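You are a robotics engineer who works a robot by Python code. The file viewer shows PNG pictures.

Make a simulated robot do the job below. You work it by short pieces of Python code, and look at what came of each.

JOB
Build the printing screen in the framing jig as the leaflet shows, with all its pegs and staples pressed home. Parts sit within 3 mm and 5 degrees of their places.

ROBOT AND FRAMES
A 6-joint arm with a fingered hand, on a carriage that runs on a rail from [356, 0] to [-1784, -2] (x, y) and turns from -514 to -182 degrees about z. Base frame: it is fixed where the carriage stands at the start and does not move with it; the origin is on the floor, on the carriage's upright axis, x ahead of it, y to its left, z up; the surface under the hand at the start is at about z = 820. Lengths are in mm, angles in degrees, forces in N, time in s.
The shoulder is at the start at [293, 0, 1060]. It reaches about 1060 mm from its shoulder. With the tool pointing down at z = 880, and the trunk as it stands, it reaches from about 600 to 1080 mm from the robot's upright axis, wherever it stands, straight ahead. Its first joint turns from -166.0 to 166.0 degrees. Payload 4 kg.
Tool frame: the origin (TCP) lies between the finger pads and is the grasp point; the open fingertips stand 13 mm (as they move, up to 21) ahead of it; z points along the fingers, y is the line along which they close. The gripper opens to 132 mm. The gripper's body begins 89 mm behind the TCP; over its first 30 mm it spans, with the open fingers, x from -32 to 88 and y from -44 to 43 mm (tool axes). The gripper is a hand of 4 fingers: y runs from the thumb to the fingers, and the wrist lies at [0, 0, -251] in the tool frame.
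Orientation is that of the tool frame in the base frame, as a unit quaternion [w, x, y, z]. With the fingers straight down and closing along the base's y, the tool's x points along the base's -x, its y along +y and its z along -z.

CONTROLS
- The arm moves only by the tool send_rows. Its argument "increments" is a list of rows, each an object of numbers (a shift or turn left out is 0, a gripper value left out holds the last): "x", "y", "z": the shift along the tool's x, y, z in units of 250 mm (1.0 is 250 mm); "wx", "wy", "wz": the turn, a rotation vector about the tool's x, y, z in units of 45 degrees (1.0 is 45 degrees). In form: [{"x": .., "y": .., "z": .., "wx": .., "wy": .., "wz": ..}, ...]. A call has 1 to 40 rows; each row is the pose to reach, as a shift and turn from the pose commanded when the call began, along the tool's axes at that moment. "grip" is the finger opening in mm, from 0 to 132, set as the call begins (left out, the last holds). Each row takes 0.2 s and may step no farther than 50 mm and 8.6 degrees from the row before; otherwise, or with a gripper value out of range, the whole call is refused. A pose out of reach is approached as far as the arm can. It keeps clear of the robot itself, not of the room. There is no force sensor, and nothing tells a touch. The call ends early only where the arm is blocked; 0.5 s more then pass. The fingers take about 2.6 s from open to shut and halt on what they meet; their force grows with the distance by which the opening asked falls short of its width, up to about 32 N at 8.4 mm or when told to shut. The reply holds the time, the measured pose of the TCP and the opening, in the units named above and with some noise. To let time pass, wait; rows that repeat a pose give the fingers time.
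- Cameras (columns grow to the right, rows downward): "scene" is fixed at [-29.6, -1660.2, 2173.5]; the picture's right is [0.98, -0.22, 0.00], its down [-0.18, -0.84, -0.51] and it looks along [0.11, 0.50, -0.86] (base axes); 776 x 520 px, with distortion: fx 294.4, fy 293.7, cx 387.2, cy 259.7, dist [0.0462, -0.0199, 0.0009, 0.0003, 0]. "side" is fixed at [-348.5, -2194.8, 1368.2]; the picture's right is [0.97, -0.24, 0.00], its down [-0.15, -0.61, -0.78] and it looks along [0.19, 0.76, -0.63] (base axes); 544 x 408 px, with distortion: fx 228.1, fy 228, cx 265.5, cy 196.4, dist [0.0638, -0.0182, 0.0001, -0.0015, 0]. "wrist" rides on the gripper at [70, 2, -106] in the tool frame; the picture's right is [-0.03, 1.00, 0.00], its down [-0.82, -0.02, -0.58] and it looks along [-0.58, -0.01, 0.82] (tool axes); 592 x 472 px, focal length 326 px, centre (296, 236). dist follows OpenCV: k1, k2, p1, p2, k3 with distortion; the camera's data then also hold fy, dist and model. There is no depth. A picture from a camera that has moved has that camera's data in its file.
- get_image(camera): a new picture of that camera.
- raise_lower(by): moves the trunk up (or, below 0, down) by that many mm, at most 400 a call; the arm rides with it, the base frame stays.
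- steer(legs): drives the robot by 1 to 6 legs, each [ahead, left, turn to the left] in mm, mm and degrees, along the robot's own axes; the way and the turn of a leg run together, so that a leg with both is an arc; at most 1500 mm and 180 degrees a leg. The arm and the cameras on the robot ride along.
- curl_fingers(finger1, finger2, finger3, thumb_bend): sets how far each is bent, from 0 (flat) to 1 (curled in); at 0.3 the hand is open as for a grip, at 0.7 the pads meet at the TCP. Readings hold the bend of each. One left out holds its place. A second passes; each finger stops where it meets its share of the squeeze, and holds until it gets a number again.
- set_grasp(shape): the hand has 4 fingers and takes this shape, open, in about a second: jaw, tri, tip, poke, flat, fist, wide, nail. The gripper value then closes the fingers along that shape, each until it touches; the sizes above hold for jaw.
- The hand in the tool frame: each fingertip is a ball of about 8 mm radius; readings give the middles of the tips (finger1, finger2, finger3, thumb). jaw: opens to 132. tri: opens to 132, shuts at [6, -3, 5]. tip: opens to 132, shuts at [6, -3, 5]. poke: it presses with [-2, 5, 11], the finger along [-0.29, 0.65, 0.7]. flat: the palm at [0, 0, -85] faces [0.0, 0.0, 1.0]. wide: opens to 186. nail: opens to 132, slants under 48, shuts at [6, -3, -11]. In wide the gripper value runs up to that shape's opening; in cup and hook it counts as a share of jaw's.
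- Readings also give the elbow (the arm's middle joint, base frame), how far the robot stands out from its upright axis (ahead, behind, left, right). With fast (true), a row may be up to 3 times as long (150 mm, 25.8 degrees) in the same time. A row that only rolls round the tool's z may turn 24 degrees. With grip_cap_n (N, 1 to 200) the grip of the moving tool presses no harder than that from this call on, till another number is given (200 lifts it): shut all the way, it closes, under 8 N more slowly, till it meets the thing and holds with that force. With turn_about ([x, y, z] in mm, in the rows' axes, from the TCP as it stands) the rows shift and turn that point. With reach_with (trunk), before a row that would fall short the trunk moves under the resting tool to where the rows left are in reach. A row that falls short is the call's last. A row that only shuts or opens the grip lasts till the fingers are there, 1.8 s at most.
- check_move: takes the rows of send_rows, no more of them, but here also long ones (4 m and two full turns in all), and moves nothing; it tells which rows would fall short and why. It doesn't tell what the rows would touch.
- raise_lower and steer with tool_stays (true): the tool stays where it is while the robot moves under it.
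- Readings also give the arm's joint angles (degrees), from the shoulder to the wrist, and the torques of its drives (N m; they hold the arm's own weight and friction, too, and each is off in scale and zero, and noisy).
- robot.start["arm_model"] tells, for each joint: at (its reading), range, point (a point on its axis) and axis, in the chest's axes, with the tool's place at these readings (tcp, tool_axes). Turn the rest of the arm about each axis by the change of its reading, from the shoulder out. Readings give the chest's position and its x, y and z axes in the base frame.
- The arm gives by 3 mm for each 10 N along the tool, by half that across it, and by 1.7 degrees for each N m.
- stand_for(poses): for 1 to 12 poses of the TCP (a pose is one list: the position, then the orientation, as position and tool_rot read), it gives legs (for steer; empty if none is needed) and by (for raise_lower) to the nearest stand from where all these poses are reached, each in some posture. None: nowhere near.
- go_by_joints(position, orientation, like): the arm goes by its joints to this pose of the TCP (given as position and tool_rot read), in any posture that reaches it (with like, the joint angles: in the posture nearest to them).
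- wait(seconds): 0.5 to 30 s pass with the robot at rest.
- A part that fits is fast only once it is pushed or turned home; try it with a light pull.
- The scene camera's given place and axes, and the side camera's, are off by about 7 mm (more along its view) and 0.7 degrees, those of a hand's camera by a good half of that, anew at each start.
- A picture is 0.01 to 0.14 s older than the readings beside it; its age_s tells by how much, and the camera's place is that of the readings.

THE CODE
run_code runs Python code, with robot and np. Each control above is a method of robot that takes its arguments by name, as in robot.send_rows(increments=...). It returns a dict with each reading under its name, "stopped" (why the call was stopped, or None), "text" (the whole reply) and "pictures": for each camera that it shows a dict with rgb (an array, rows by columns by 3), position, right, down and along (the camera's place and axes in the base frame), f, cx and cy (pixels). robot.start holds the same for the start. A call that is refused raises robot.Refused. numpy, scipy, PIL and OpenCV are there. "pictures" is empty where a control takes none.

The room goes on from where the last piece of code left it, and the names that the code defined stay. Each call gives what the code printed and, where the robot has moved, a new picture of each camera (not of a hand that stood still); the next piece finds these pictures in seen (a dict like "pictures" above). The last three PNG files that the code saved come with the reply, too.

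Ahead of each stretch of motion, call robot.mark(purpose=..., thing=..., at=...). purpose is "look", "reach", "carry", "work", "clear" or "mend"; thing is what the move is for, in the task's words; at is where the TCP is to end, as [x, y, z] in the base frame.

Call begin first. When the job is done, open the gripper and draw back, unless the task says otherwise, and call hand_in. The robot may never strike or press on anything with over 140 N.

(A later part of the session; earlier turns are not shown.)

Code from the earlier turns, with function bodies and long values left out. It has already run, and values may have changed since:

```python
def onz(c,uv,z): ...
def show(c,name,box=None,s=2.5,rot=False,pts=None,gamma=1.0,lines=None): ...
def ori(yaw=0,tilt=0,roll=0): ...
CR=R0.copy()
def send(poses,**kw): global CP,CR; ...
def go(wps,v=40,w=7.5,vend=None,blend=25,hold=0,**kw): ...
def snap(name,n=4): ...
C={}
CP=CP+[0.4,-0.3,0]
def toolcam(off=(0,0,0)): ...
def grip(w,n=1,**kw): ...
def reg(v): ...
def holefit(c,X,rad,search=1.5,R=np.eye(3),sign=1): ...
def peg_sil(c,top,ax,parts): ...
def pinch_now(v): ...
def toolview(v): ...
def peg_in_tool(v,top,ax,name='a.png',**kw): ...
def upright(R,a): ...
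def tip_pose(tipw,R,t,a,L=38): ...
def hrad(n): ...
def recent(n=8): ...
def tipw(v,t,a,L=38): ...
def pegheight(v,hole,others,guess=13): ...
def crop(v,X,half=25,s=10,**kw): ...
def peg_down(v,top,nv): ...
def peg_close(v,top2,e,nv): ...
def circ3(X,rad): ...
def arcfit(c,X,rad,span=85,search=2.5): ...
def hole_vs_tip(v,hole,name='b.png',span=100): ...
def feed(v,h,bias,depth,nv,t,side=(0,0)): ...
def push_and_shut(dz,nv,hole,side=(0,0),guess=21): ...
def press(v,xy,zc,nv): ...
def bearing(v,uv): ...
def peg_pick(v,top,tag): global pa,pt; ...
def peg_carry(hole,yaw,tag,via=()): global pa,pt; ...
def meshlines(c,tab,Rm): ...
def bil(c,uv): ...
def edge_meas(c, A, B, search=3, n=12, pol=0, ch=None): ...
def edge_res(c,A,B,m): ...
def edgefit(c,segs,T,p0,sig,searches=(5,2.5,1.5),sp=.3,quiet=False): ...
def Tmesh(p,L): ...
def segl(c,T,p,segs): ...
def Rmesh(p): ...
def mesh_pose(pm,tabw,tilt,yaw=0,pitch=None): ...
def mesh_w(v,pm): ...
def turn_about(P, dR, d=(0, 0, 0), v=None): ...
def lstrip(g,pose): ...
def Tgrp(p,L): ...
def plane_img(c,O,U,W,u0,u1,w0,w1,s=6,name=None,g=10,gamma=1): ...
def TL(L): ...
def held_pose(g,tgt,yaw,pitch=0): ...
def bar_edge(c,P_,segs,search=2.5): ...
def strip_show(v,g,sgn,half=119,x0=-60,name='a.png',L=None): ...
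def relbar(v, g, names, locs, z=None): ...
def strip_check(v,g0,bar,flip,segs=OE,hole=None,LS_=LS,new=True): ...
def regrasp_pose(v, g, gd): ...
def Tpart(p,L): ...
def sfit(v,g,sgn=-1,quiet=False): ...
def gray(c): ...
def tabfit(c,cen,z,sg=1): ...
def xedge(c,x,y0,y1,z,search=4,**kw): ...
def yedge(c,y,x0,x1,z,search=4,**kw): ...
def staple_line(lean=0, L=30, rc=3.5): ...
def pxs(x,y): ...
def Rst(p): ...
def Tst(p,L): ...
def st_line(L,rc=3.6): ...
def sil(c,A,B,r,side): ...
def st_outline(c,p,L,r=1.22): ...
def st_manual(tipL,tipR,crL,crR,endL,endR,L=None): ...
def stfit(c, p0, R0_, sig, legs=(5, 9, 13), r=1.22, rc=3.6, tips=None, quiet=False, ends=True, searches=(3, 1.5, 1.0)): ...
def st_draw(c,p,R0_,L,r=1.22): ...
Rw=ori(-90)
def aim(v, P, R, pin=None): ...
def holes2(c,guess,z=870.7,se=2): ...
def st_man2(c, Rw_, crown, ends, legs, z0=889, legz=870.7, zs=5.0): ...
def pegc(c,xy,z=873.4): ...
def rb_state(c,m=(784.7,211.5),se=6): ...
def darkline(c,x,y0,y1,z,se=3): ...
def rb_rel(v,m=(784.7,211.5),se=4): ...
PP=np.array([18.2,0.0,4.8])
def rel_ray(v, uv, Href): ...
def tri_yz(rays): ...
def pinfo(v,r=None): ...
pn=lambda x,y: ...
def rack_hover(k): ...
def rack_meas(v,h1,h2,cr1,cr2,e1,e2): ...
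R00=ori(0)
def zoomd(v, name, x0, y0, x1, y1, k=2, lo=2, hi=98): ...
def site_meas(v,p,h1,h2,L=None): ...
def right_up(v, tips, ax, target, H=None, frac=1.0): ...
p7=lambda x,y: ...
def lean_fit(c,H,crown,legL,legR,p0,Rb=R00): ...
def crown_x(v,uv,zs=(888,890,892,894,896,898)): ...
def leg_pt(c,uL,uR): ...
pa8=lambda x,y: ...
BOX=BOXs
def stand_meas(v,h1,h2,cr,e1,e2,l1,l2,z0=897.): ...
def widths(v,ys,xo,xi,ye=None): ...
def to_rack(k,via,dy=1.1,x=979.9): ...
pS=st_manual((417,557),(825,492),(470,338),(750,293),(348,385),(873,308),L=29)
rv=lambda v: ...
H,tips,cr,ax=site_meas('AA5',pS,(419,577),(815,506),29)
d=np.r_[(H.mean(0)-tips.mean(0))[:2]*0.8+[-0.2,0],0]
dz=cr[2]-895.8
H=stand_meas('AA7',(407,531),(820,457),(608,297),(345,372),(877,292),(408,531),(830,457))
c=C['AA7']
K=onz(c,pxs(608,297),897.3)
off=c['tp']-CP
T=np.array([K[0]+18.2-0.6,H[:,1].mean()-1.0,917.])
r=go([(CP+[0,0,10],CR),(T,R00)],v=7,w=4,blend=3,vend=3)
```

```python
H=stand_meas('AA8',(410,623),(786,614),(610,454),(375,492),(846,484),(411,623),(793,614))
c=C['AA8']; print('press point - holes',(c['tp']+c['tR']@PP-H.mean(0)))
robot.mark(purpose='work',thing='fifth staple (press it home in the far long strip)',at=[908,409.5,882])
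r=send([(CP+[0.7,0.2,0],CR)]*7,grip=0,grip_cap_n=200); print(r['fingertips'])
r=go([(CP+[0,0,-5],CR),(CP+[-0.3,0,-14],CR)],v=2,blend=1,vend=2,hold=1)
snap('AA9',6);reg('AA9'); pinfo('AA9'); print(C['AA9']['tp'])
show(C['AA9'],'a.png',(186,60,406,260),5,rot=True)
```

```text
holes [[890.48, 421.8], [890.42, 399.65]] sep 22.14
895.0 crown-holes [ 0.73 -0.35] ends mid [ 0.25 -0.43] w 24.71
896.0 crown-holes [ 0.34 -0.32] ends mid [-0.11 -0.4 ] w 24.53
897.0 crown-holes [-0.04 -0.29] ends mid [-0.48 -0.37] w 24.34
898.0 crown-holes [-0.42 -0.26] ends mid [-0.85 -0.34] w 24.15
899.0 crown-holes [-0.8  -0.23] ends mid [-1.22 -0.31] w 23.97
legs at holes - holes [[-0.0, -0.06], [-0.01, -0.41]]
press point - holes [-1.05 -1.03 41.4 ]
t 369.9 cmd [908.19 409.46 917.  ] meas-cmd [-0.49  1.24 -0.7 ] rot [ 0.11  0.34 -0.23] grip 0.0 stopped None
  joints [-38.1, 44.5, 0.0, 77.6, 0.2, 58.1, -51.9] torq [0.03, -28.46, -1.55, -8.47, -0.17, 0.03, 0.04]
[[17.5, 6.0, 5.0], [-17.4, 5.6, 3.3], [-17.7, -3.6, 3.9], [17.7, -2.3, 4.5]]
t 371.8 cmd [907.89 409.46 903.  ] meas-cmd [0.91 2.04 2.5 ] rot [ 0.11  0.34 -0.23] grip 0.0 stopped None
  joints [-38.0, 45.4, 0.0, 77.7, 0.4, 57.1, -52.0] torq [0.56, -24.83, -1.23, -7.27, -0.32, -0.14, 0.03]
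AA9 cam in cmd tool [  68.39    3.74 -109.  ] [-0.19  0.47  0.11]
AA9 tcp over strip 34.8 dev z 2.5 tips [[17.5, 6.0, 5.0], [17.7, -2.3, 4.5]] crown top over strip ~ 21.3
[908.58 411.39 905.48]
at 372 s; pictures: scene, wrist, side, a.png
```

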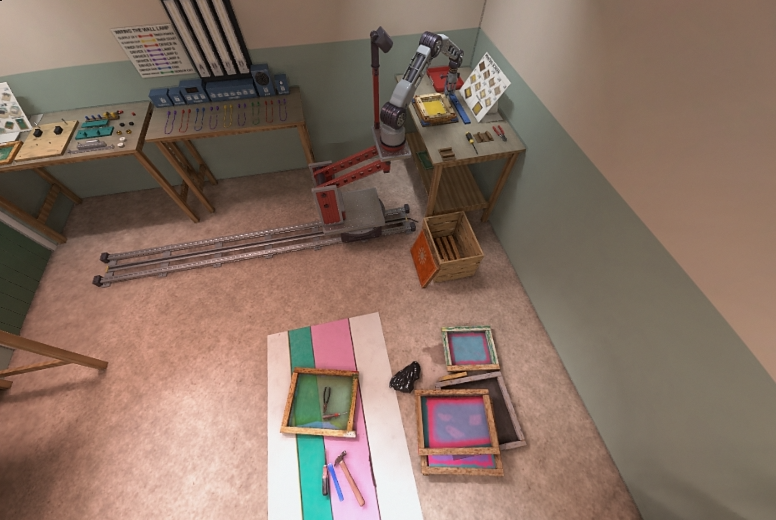

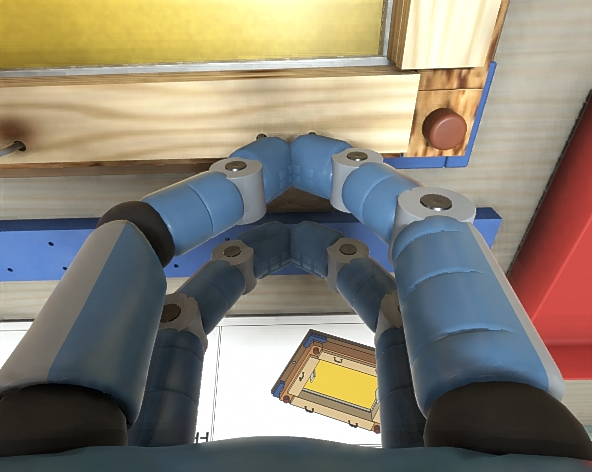

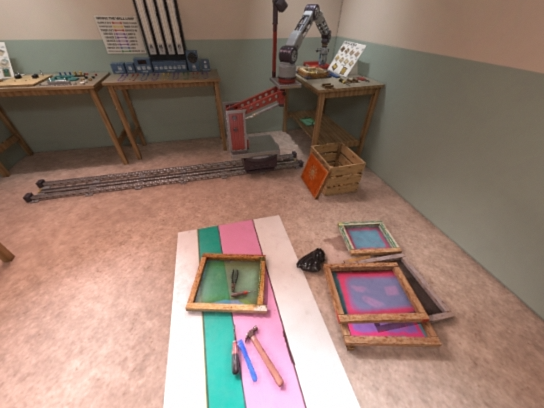

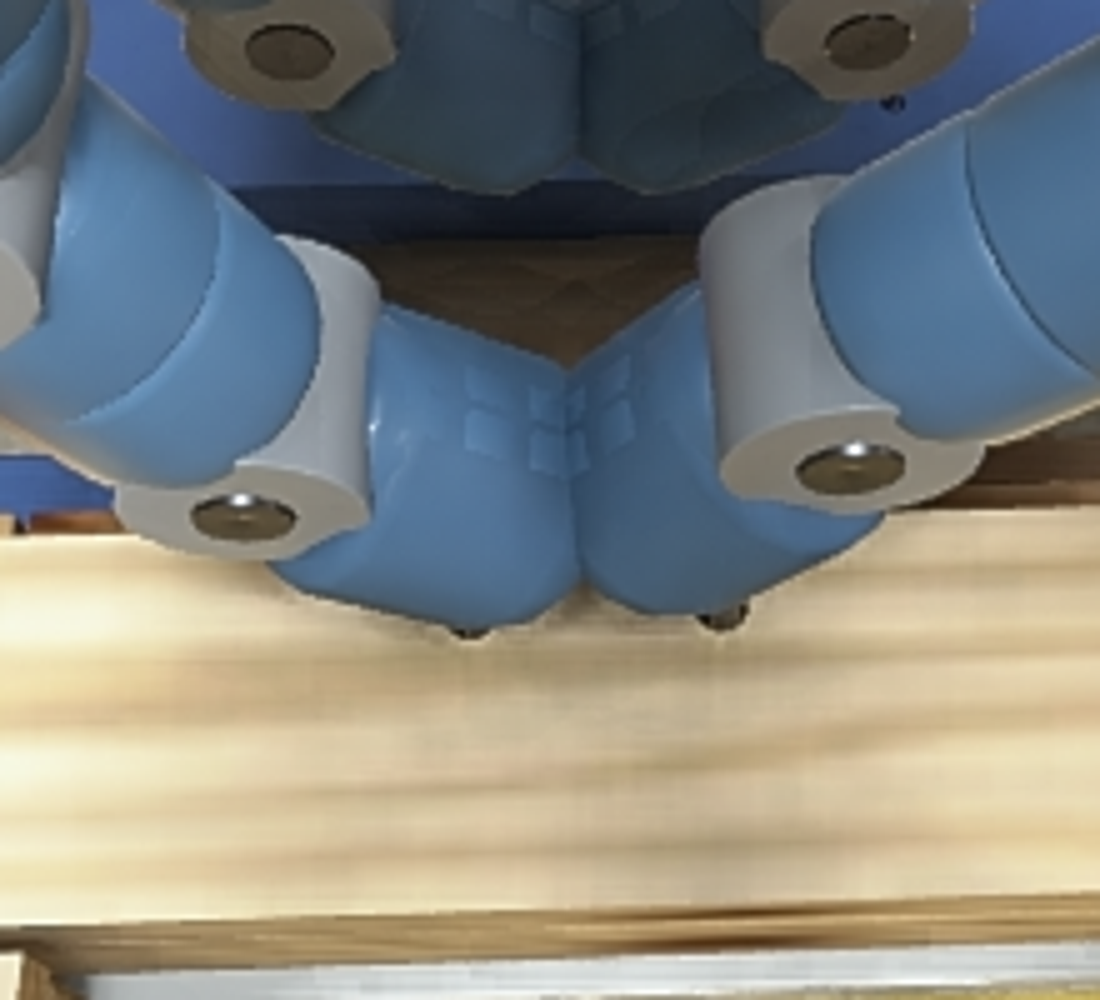

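```python
r=go([(np.r_[CP[:2]+[-0.2,0],882.],CR)],v=3,vend=2,hold=1)
snap('AA10',6);reg('AA10'); pinfo('AA10'); print(C['AA10']['tp'])
```

```text
t 373.7 cmd [907.69 409.46 882.  ] meas-cmd [ 1.31  2.34 15.3 ] rot [ 0.34  0.8  -0.11] grip 0.0 stopped None
  joints [-37.8, 46.3, 0.0, 77.6, 1.0, 56.6, -52.6] torq [0.84, -8.89, -0.77, 0.26, -0.41, -1.08, -0.01]
AA10 cam in cmd tool [  66.79    3.74 -122.  ] [-0.3   0.82  0.21]
AA10 tcp over strip 26.0 dev z 14.7 tips [[17.7, 4.3, 4.6], [17.7, -2.3, 4.5]] crown top over strip ~ 12.8
[908.95 411.71 896.71]
at 374 s; pictures: scene, wrist, side
```

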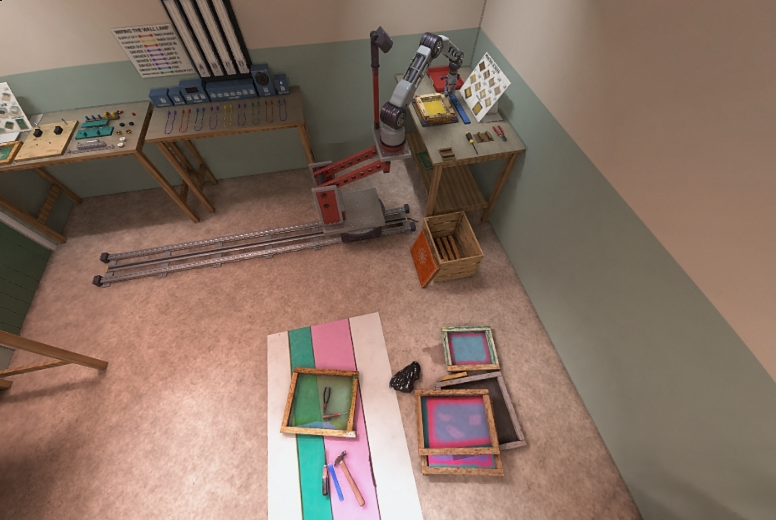

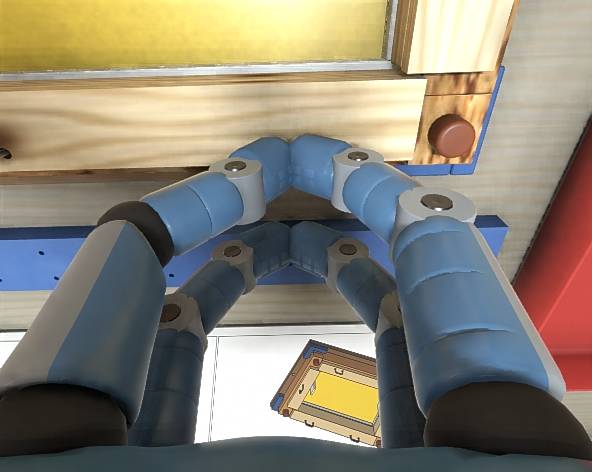

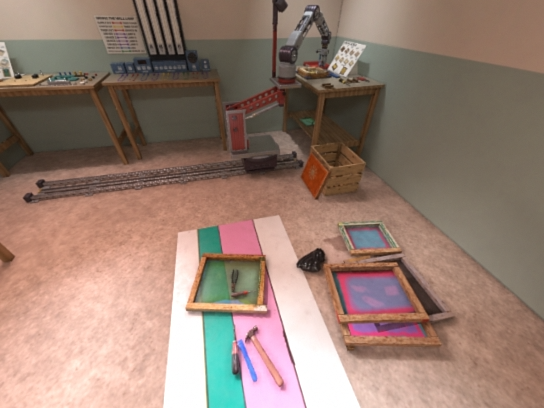

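```python
robot.mark(purpose='clear',thing='fifth staple',at=[907.7,409.5,906])
r=go([(np.r_[CP[:2],906.],R00)],v=12,vend=12)
Rk=ori(-90.1)
r=to_rack(6,[(np.array([916,403,914.]),ori(-8)),(np.array([972,354,914.]),ori(-84))],dy=1.0,x=979.9)
snap('AB1',6);reg('AB1'); print(r['fingertips'])
show(C['AB1'],'a.png',BOX,8,rot=True)
```

```text
t 374.7 cmd [907.69 409.46 906.  ] meas-cmd [ 0.21  1.44 -1.3 ] rot [ 0.    0.34 -0.23] grip 0.0 stopped None
  joints [-38.1, 45.2, 0.0, 78.0, 0.2, 57.0, -51.9] torq [-0.12, -28.76, -1.28, -8.56, -0.22, 0.0, 0.02]
t 378.5 cmd [979.9  347.85 852.4 ] meas-cmd [ 1.    0.05 -1.1 ] rot [0.   0.16 0.02] grip 33.5 stopped None
  joints [-30.2, 52.4, 0.0, 72.7, 0.1, 55.1, 30.3] torq [-0.15, -30.17, -1.06, -8.13, -0.15, -0.06, 0.0]
AB1 cam in cmd tool [  70.56    4.18 -105.8 ] [ 0.29 -0.   -0.03]
[[17.6, 23.5, 4.4], [-17.6, 24.8, 4.9], [-18.4, -23.3, 5.7], [17.3, -24.3, 5.3]]
at 379 s; pictures: scene, wrist, side, a.png
```

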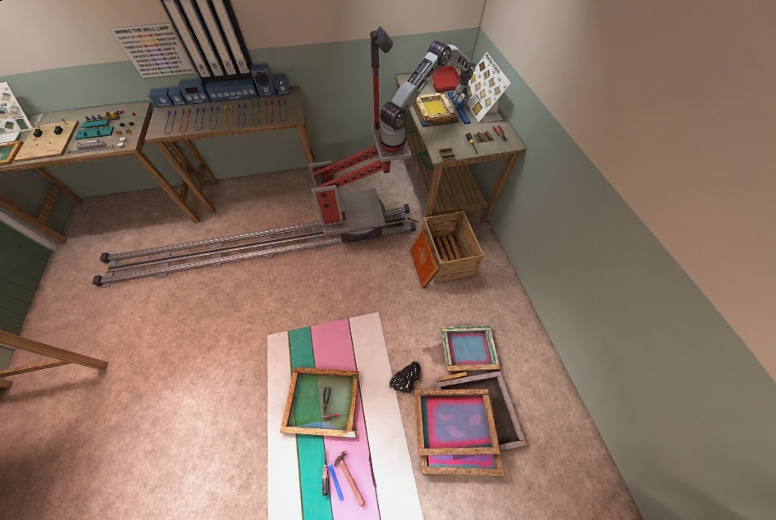

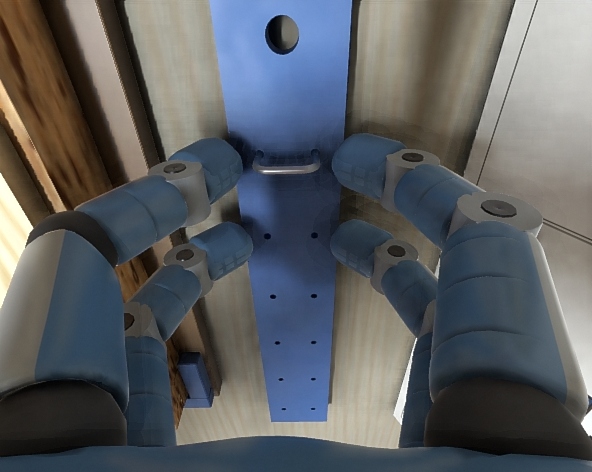

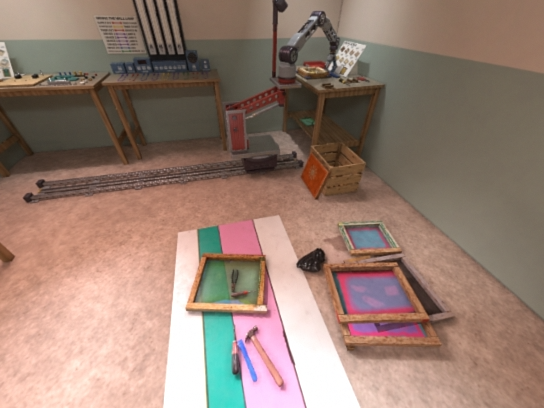

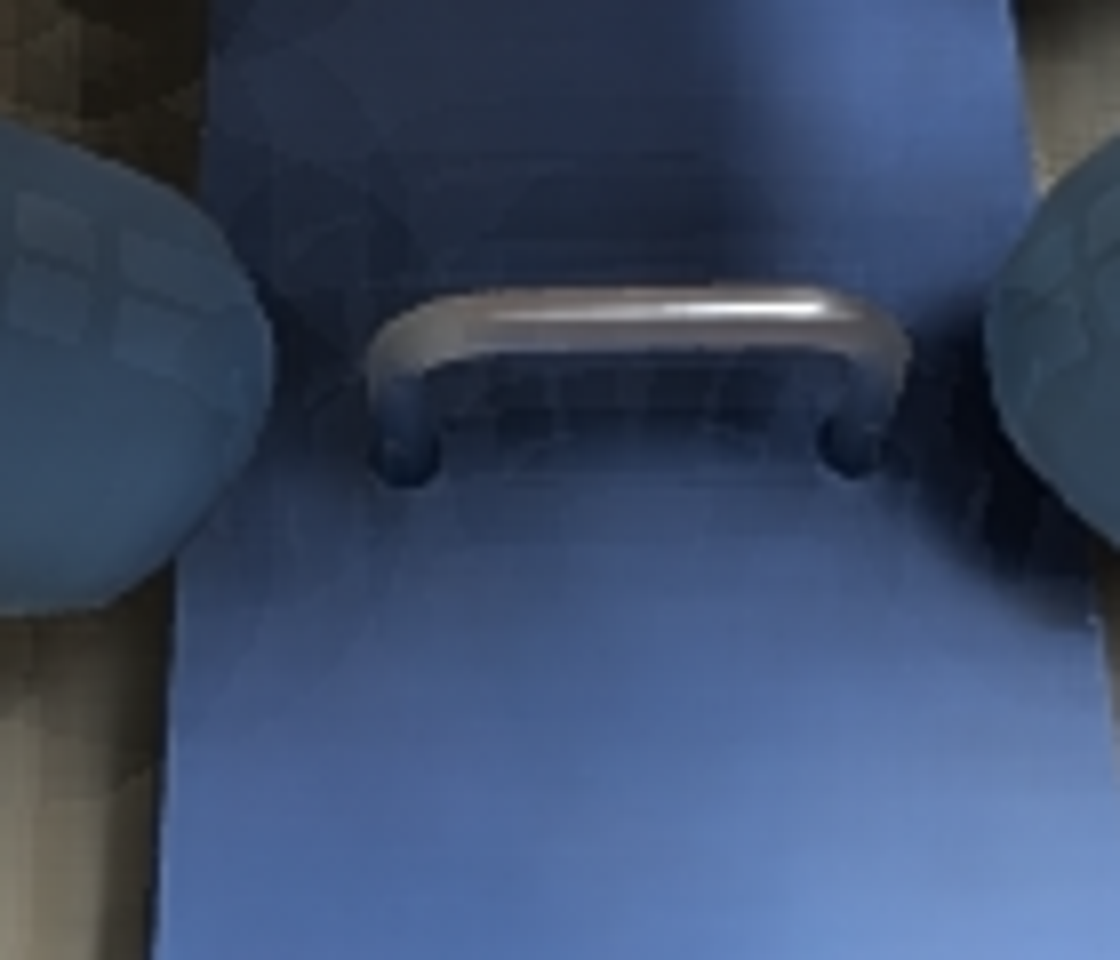

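```python
r=grip(20,4,grip_cap_n=5)
snap('AB2');reg('AB2')
show(C['AB2'],'a.png',BOX,8,rot=True)
c=C['Z8']; print([holefit(c,q,2.45,3)[0].round(2)[:2] for q in ([772.6,480.6,870.7],[794.6,480.6,870.7])])
```

```text
t 380.2 cmd [979.9  347.85 852.4 ] meas-cmd [ 1.    0.05 -0.8 ] rot [0.   0.16 0.1 ] grip 20.3 stopped None
  joints [-30.2, 52.4, 0.0, 72.7, 0.1, 55.1, 30.2] torq [0.39, -30.08, -1.23, -8.43, -0.21, -0.08, 0.03]
  tips [[18.1, 19.1, 4.9], [-18.4, 15.4, 4.1], [-17.7, -14.2, 4.5], [17.8, -17.3, 4.7]] [0.63, 0.66, 0.67, 0.64]
AB2 cam in cmd tool [  70.56    4.08 -106.1 ] [ 0.28  0.02 -0.05]
[array([774.55, 480.85]), array([796.65, 480.95])]
at 380 s; pictures: scene, wrist, side, a.png
```

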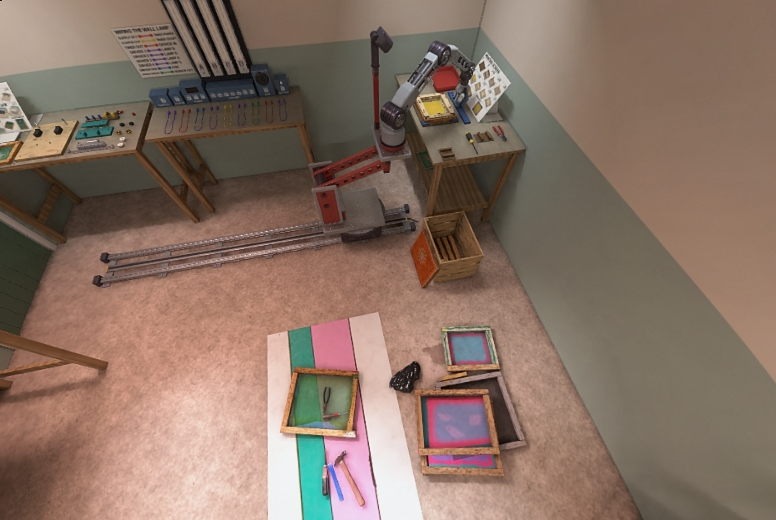

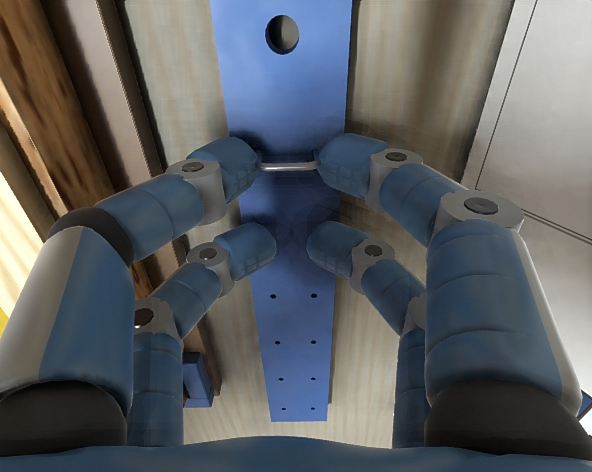

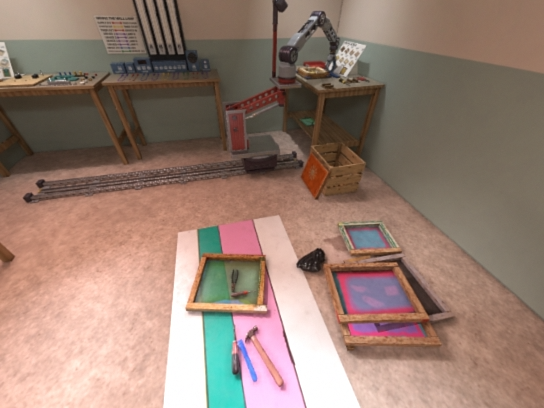

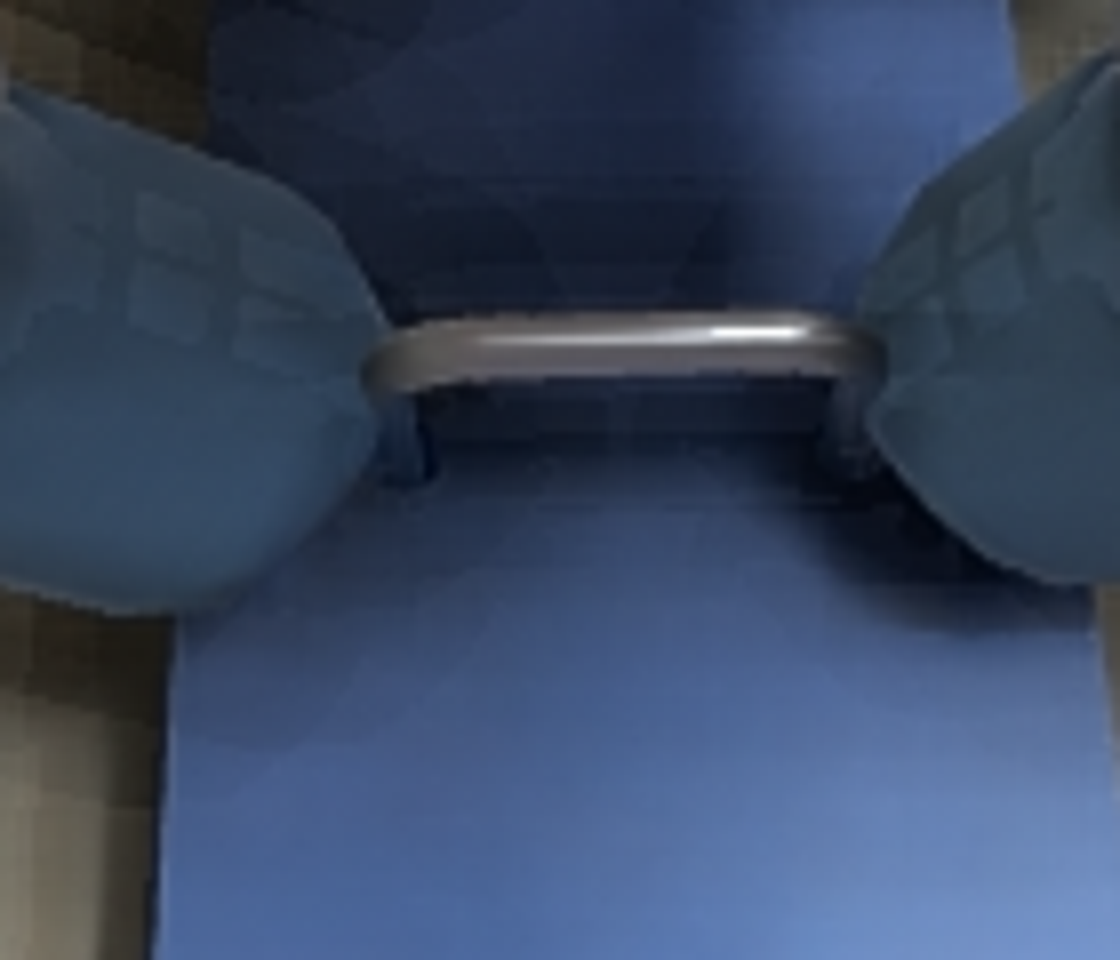

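```python
T=np.array([783.8,461.0,907.5])
robot.mark(purpose='carry',thing='sixth staple',at=[783.8,461,895])
p0_=CP.copy(); R_=CR.copy()
r=go([(p0_+[0,0,14],R_)],v=5,vend=5)
r=go([(np.r_[p0_[:2],899.],R_),(np.array([966,356,922.]),Rw),(np.array([792,456.5,922.]),Rw),(T,Rw)],v=28,w=7.5,blend=12,vend=4,hold=0)
snap('AB3',12);reg('AB3'); print(r['fingertips'])
zoomd('AB3','a.png',330,240,930,700)
```

```text
t 381.3 cmd [979.9  347.85 866.4 ] meas-cmd [ 1.2   0.65 -0.4 ] rot [0.   0.16 0.1 ] grip 20.4 stopped None
  joints [-30.3, 51.3, 0.0, 72.5, 0.1, 56.3, 30.3] torq [0.17, -29.53, -1.21, -8.81, -0.14, -0.01, -0.01]
t 384.2 cmd [783.8 461.  907.5] meas-cmd [-0.5  1.8 -0.5] rot [0. 0. 0.] grip 20.3 stopped None
  joints [-49.2, 38.6, 0.0, 90.6, 0.1, 50.9, 49.2] torq [0.46, -25.37, -1.36, -7.62, -0.06, -0.06, -0.01]
AB3 cam in cmd tool [  72.8    1.6 -106.2] [ 0.16 -0.03 -0.  ]
[[18.1, 19.1, 4.9], [-17.5, 15.9, 4.4], [-17.8, -15.2, 4.2], [17.8, -17.3, 4.7]]
at 384 s; pictures: scene, wrist, side, a.png
```

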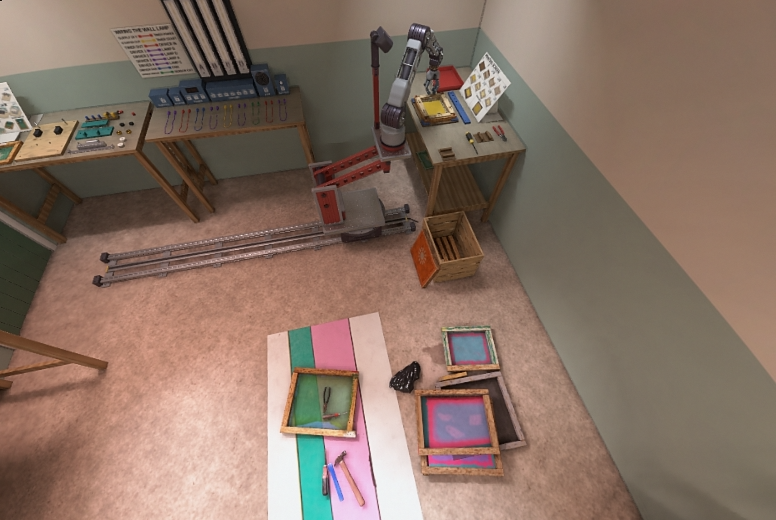

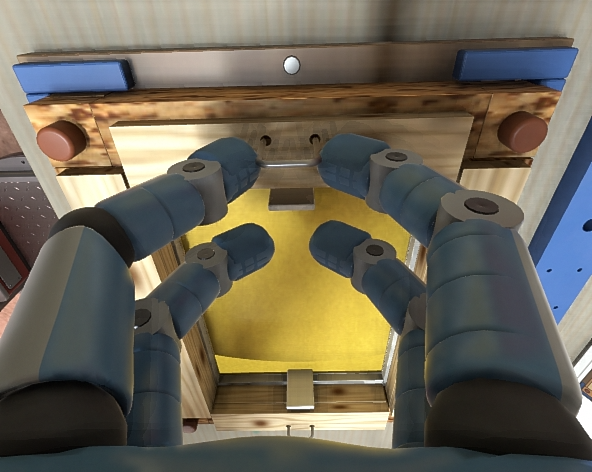

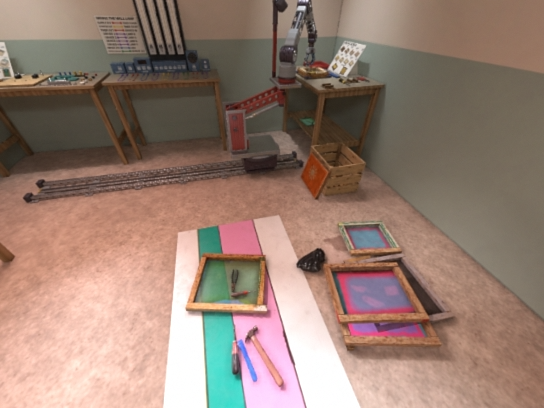

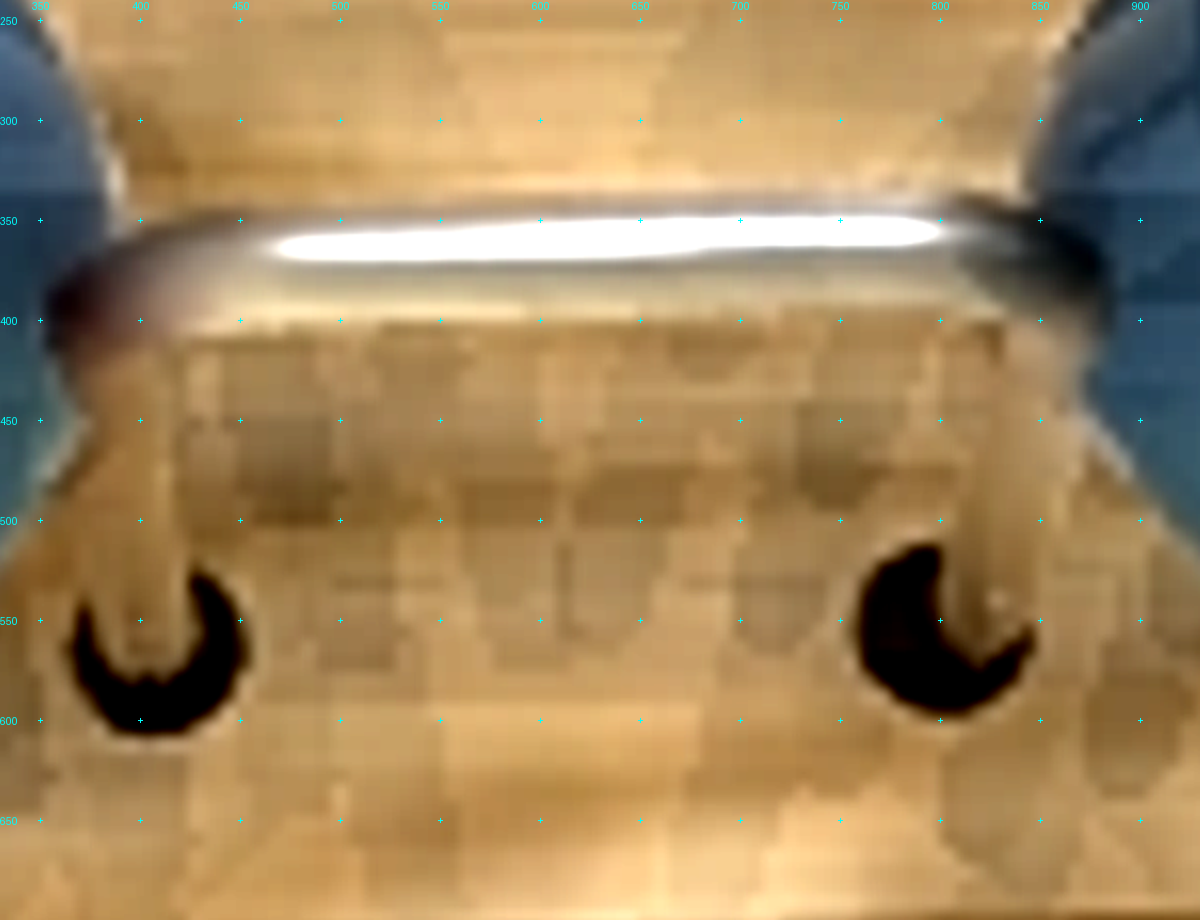

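```python
pS=st_manual((403,559),(823,551),(480,372),(770,366),(352,400),(888,392),L=29)
H,tips,cr,ax=site_meas('AB3',pS,(409,564),(803,555),29)
c=C['AB3']
print('strip outer',yedge(c,488.6,730,840,870.7,3)[0],'bar outer',yedge(c,495.6,730,840,861.65,3)[0])
show(toolview('AB3'),'a.png',BOX,8,rot=True,lines=st_outline(toolcam(),pS,29))
```

```text
staple [20.82  0.68  0.42  0.35 -3.57  0.32 27.  ] [-1.5 -0.1  1.6  0.  -0.2  0.   1.8 -1.8  2.   0.   0.2]
holes [array([795.  , 480.39]), array([772.88, 480.38])] [3. 3.]
tips [[794.74, 482.81, 878.29], [772.74, 482.96, 878.46]] crown [783.97 484.69 907.32] axis [-0.01 -0.06 -1.  ] tips-holes [[-0.26, 2.42, 7.59], [-0.15, 2.59, 7.76]] hole sep 22.11
strip outer [785.32 488.47] bar outer [785.31 496.11]
at 384 s; pictures: a.png
```

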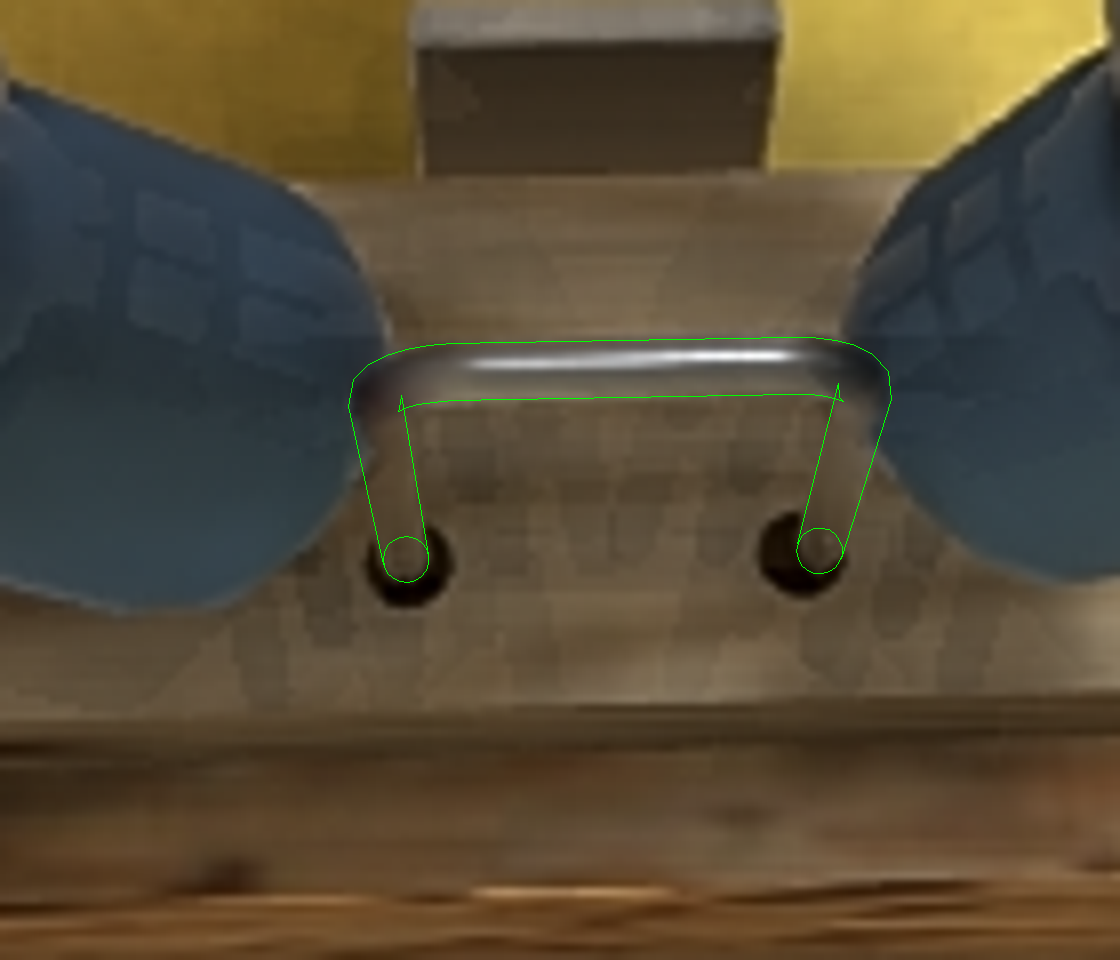

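```python
T,R_=right_up('AB3',tips,ax,H.mean(0)+[0,0.5,3.0],H); print(T)
r=go([(T,R_)],v=3,w=1.5,vend=2)
snap('AB4',12);reg('AB4'); print(r['fingertips'])
zoomd('AB4','a.png',330,240,930,700)
```

```text
turn [ 3.57 -0.44  0.42]
[783.93 457.2  901.58]
t 385.3 cmd [783.93 457.2  901.58] meas-cmd [1.07 1.3  0.32] rot [0.08 0.03 0.15] grip 20.4 stopped None
  joints [-48.1, 37.2, 0.0, 94.5, 3.0, 45.4, 45.5] torq [0.76, -25.13, -1.04, -8.05, -0.19, -0.18, -0.06]
AB4 cam in cmd tool [  71.81    1.91 -107.45] [ 0.08  0.01 -0.06]
[[17.2, 17.7, 4.3], [-18.1, 14.9, 4.3], [-18.1, -13.8, 4.0], [17.8, -17.3, 4.7]]
at 385 s; pictures: scene, wrist, side, a.png
```

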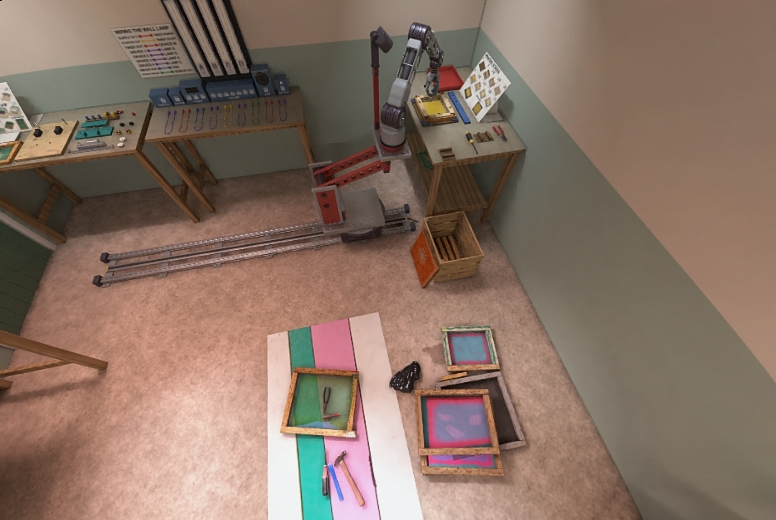

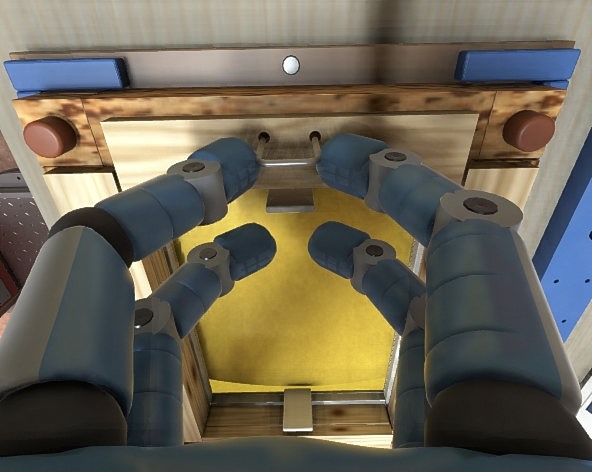

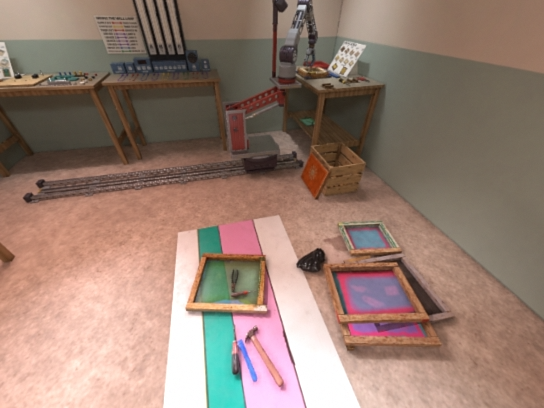

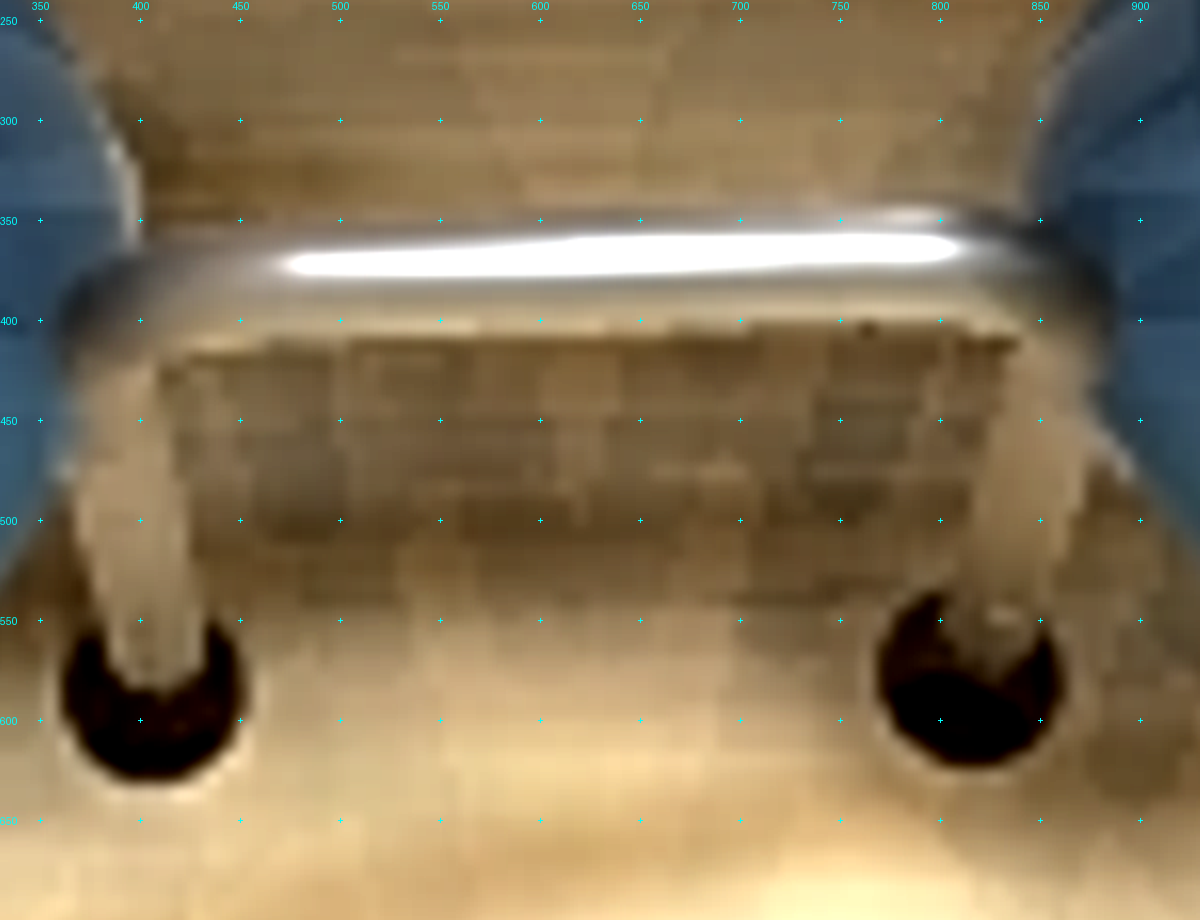

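```python
pS=st_manual((407,565),(825,557),(480,381),(770,374),(357,408),(892,399),L=29)
H,tips,cr,ax=site_meas('AB4',pS,(407,586),(815,578),29)
d=np.r_[(H.mean(0)+[0,0.3,0]-tips.mean(0))[:2]*0.7,0]; dz=cr[2]-895.8; print(d,dz)
assert np.linalg.norm(d)<1 and dz<8.5
r=go([(CP+d+[0,0,-2],CR),(CP+d+[0,0,-dz],CR)],v=2,blend=0.5,vend=1.5)
snap('AB5',8);reg('AB5'); print(r['fingertips'],C['AB5']['tp']-C['AB4']['tp'])
zoomd('AB5','a.png',330,200,930,680)
```

```text
staple [21.04  0.46  0.84  0.23 -3.64  0.23 27.  ] [-1.2 -0.3  1.3  0.2 -0.3  0.2  1.8 -1.8  2.4  0.   0.2]
holes [array([795.63, 480.68]), array([773.48, 480.64])] [3.4 3.2]
tips [[795.32, 480.5, 874.03], [773.32, 480.39, 873.97]] crown [784.25 480.45 903.  ] axis [ 0. -0. -1.] tips-holes [[-0.31, -0.18, 3.33], [-0.16, -0.25, 3.27]] hole sep 22.15
[0.17 0.36 0.  ] 7.200846476169772
t 386.6 cmd [784.09 457.56 894.38] meas-cmd [1.11 1.74 0.42] rot [0.08 0.03 0.15] grip 20.1 stopped None
  joints [-48.1, 37.8, 0.0, 94.6, 3.1, 44.7, 45.5] torq [0.32, -24.82, -1.2, -7.24, -0.03, -0.11, -0.01]
AB5 cam in cmd tool [  72.02    1.84 -106.84] [ 0.12  0.09 -0.06]
[[17.2, 17.7, 4.3], [-17.9, 16.9, 4.0], [-18.1, -16.2, 4.1], [17.8, -17.3, 4.7]] [ 0.15  0.67 -7.2 ]
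at 387 s; pictures: scene, wrist, side, a.png
```

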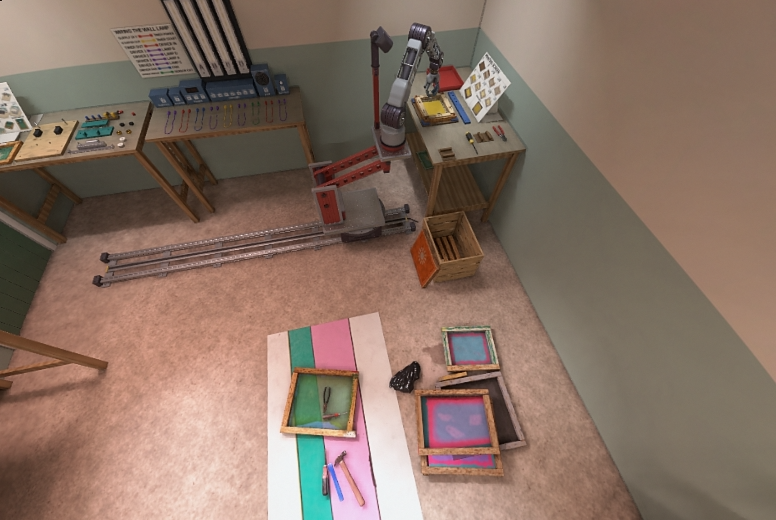

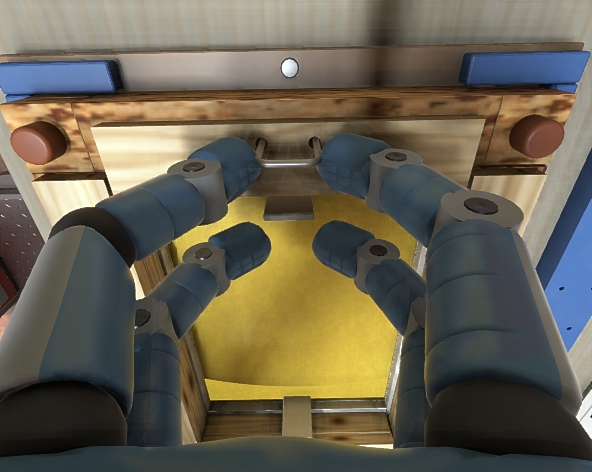

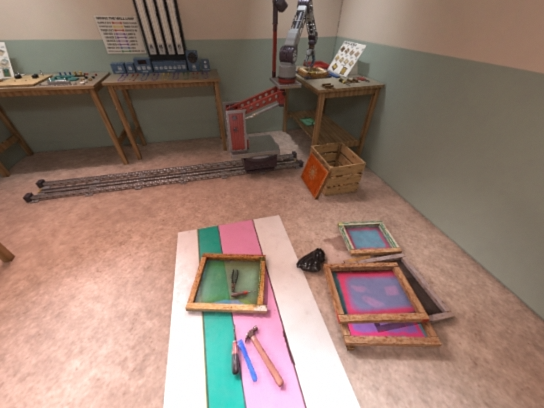

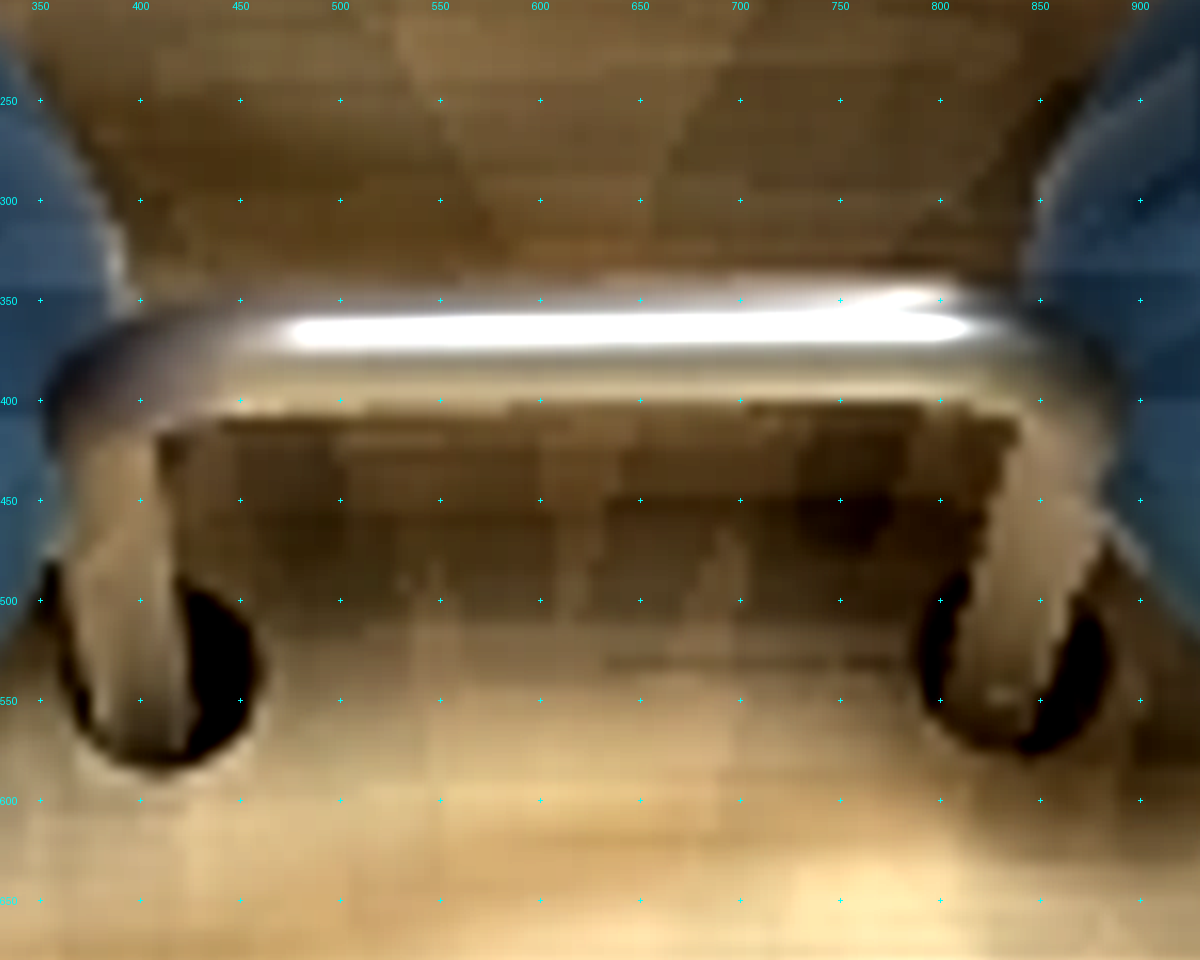

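```python
robot.mark(purpose='clear',thing='sixth staple',at=[784,461.5,917])
r=grip(33,1,grip_cap_n=16)
snap('AB6',8);reg('AB6')
zoomd('AB6','a.png',300,200,930,680)
```

```text
t 387.9 cmd [784.09 457.56 894.38] meas-cmd [1.11 1.64 0.02] rot [-0.    0.11  0.07] grip 32.6 stopped None
  joints [-48.1, 37.9, 0.0, 94.6, 3.1, 44.7, 45.5] torq [0.29, -25.66, -1.34, -7.99, -0.13, -0.11, 0.05]
  tips [[17.5, 24.1, 5.5], [-17.9, 23.7, 4.8], [-17.4, -24.0, 4.7], [18.0, -25.0, 5.2]] [0.6, 0.6, 0.61, 0.6]
AB6 cam in cmd tool [  71.99    1.84 -106.44] [ 0.14  0.04 -0.07]
at 388 s; pictures: scene, wrist, side, a.png
```

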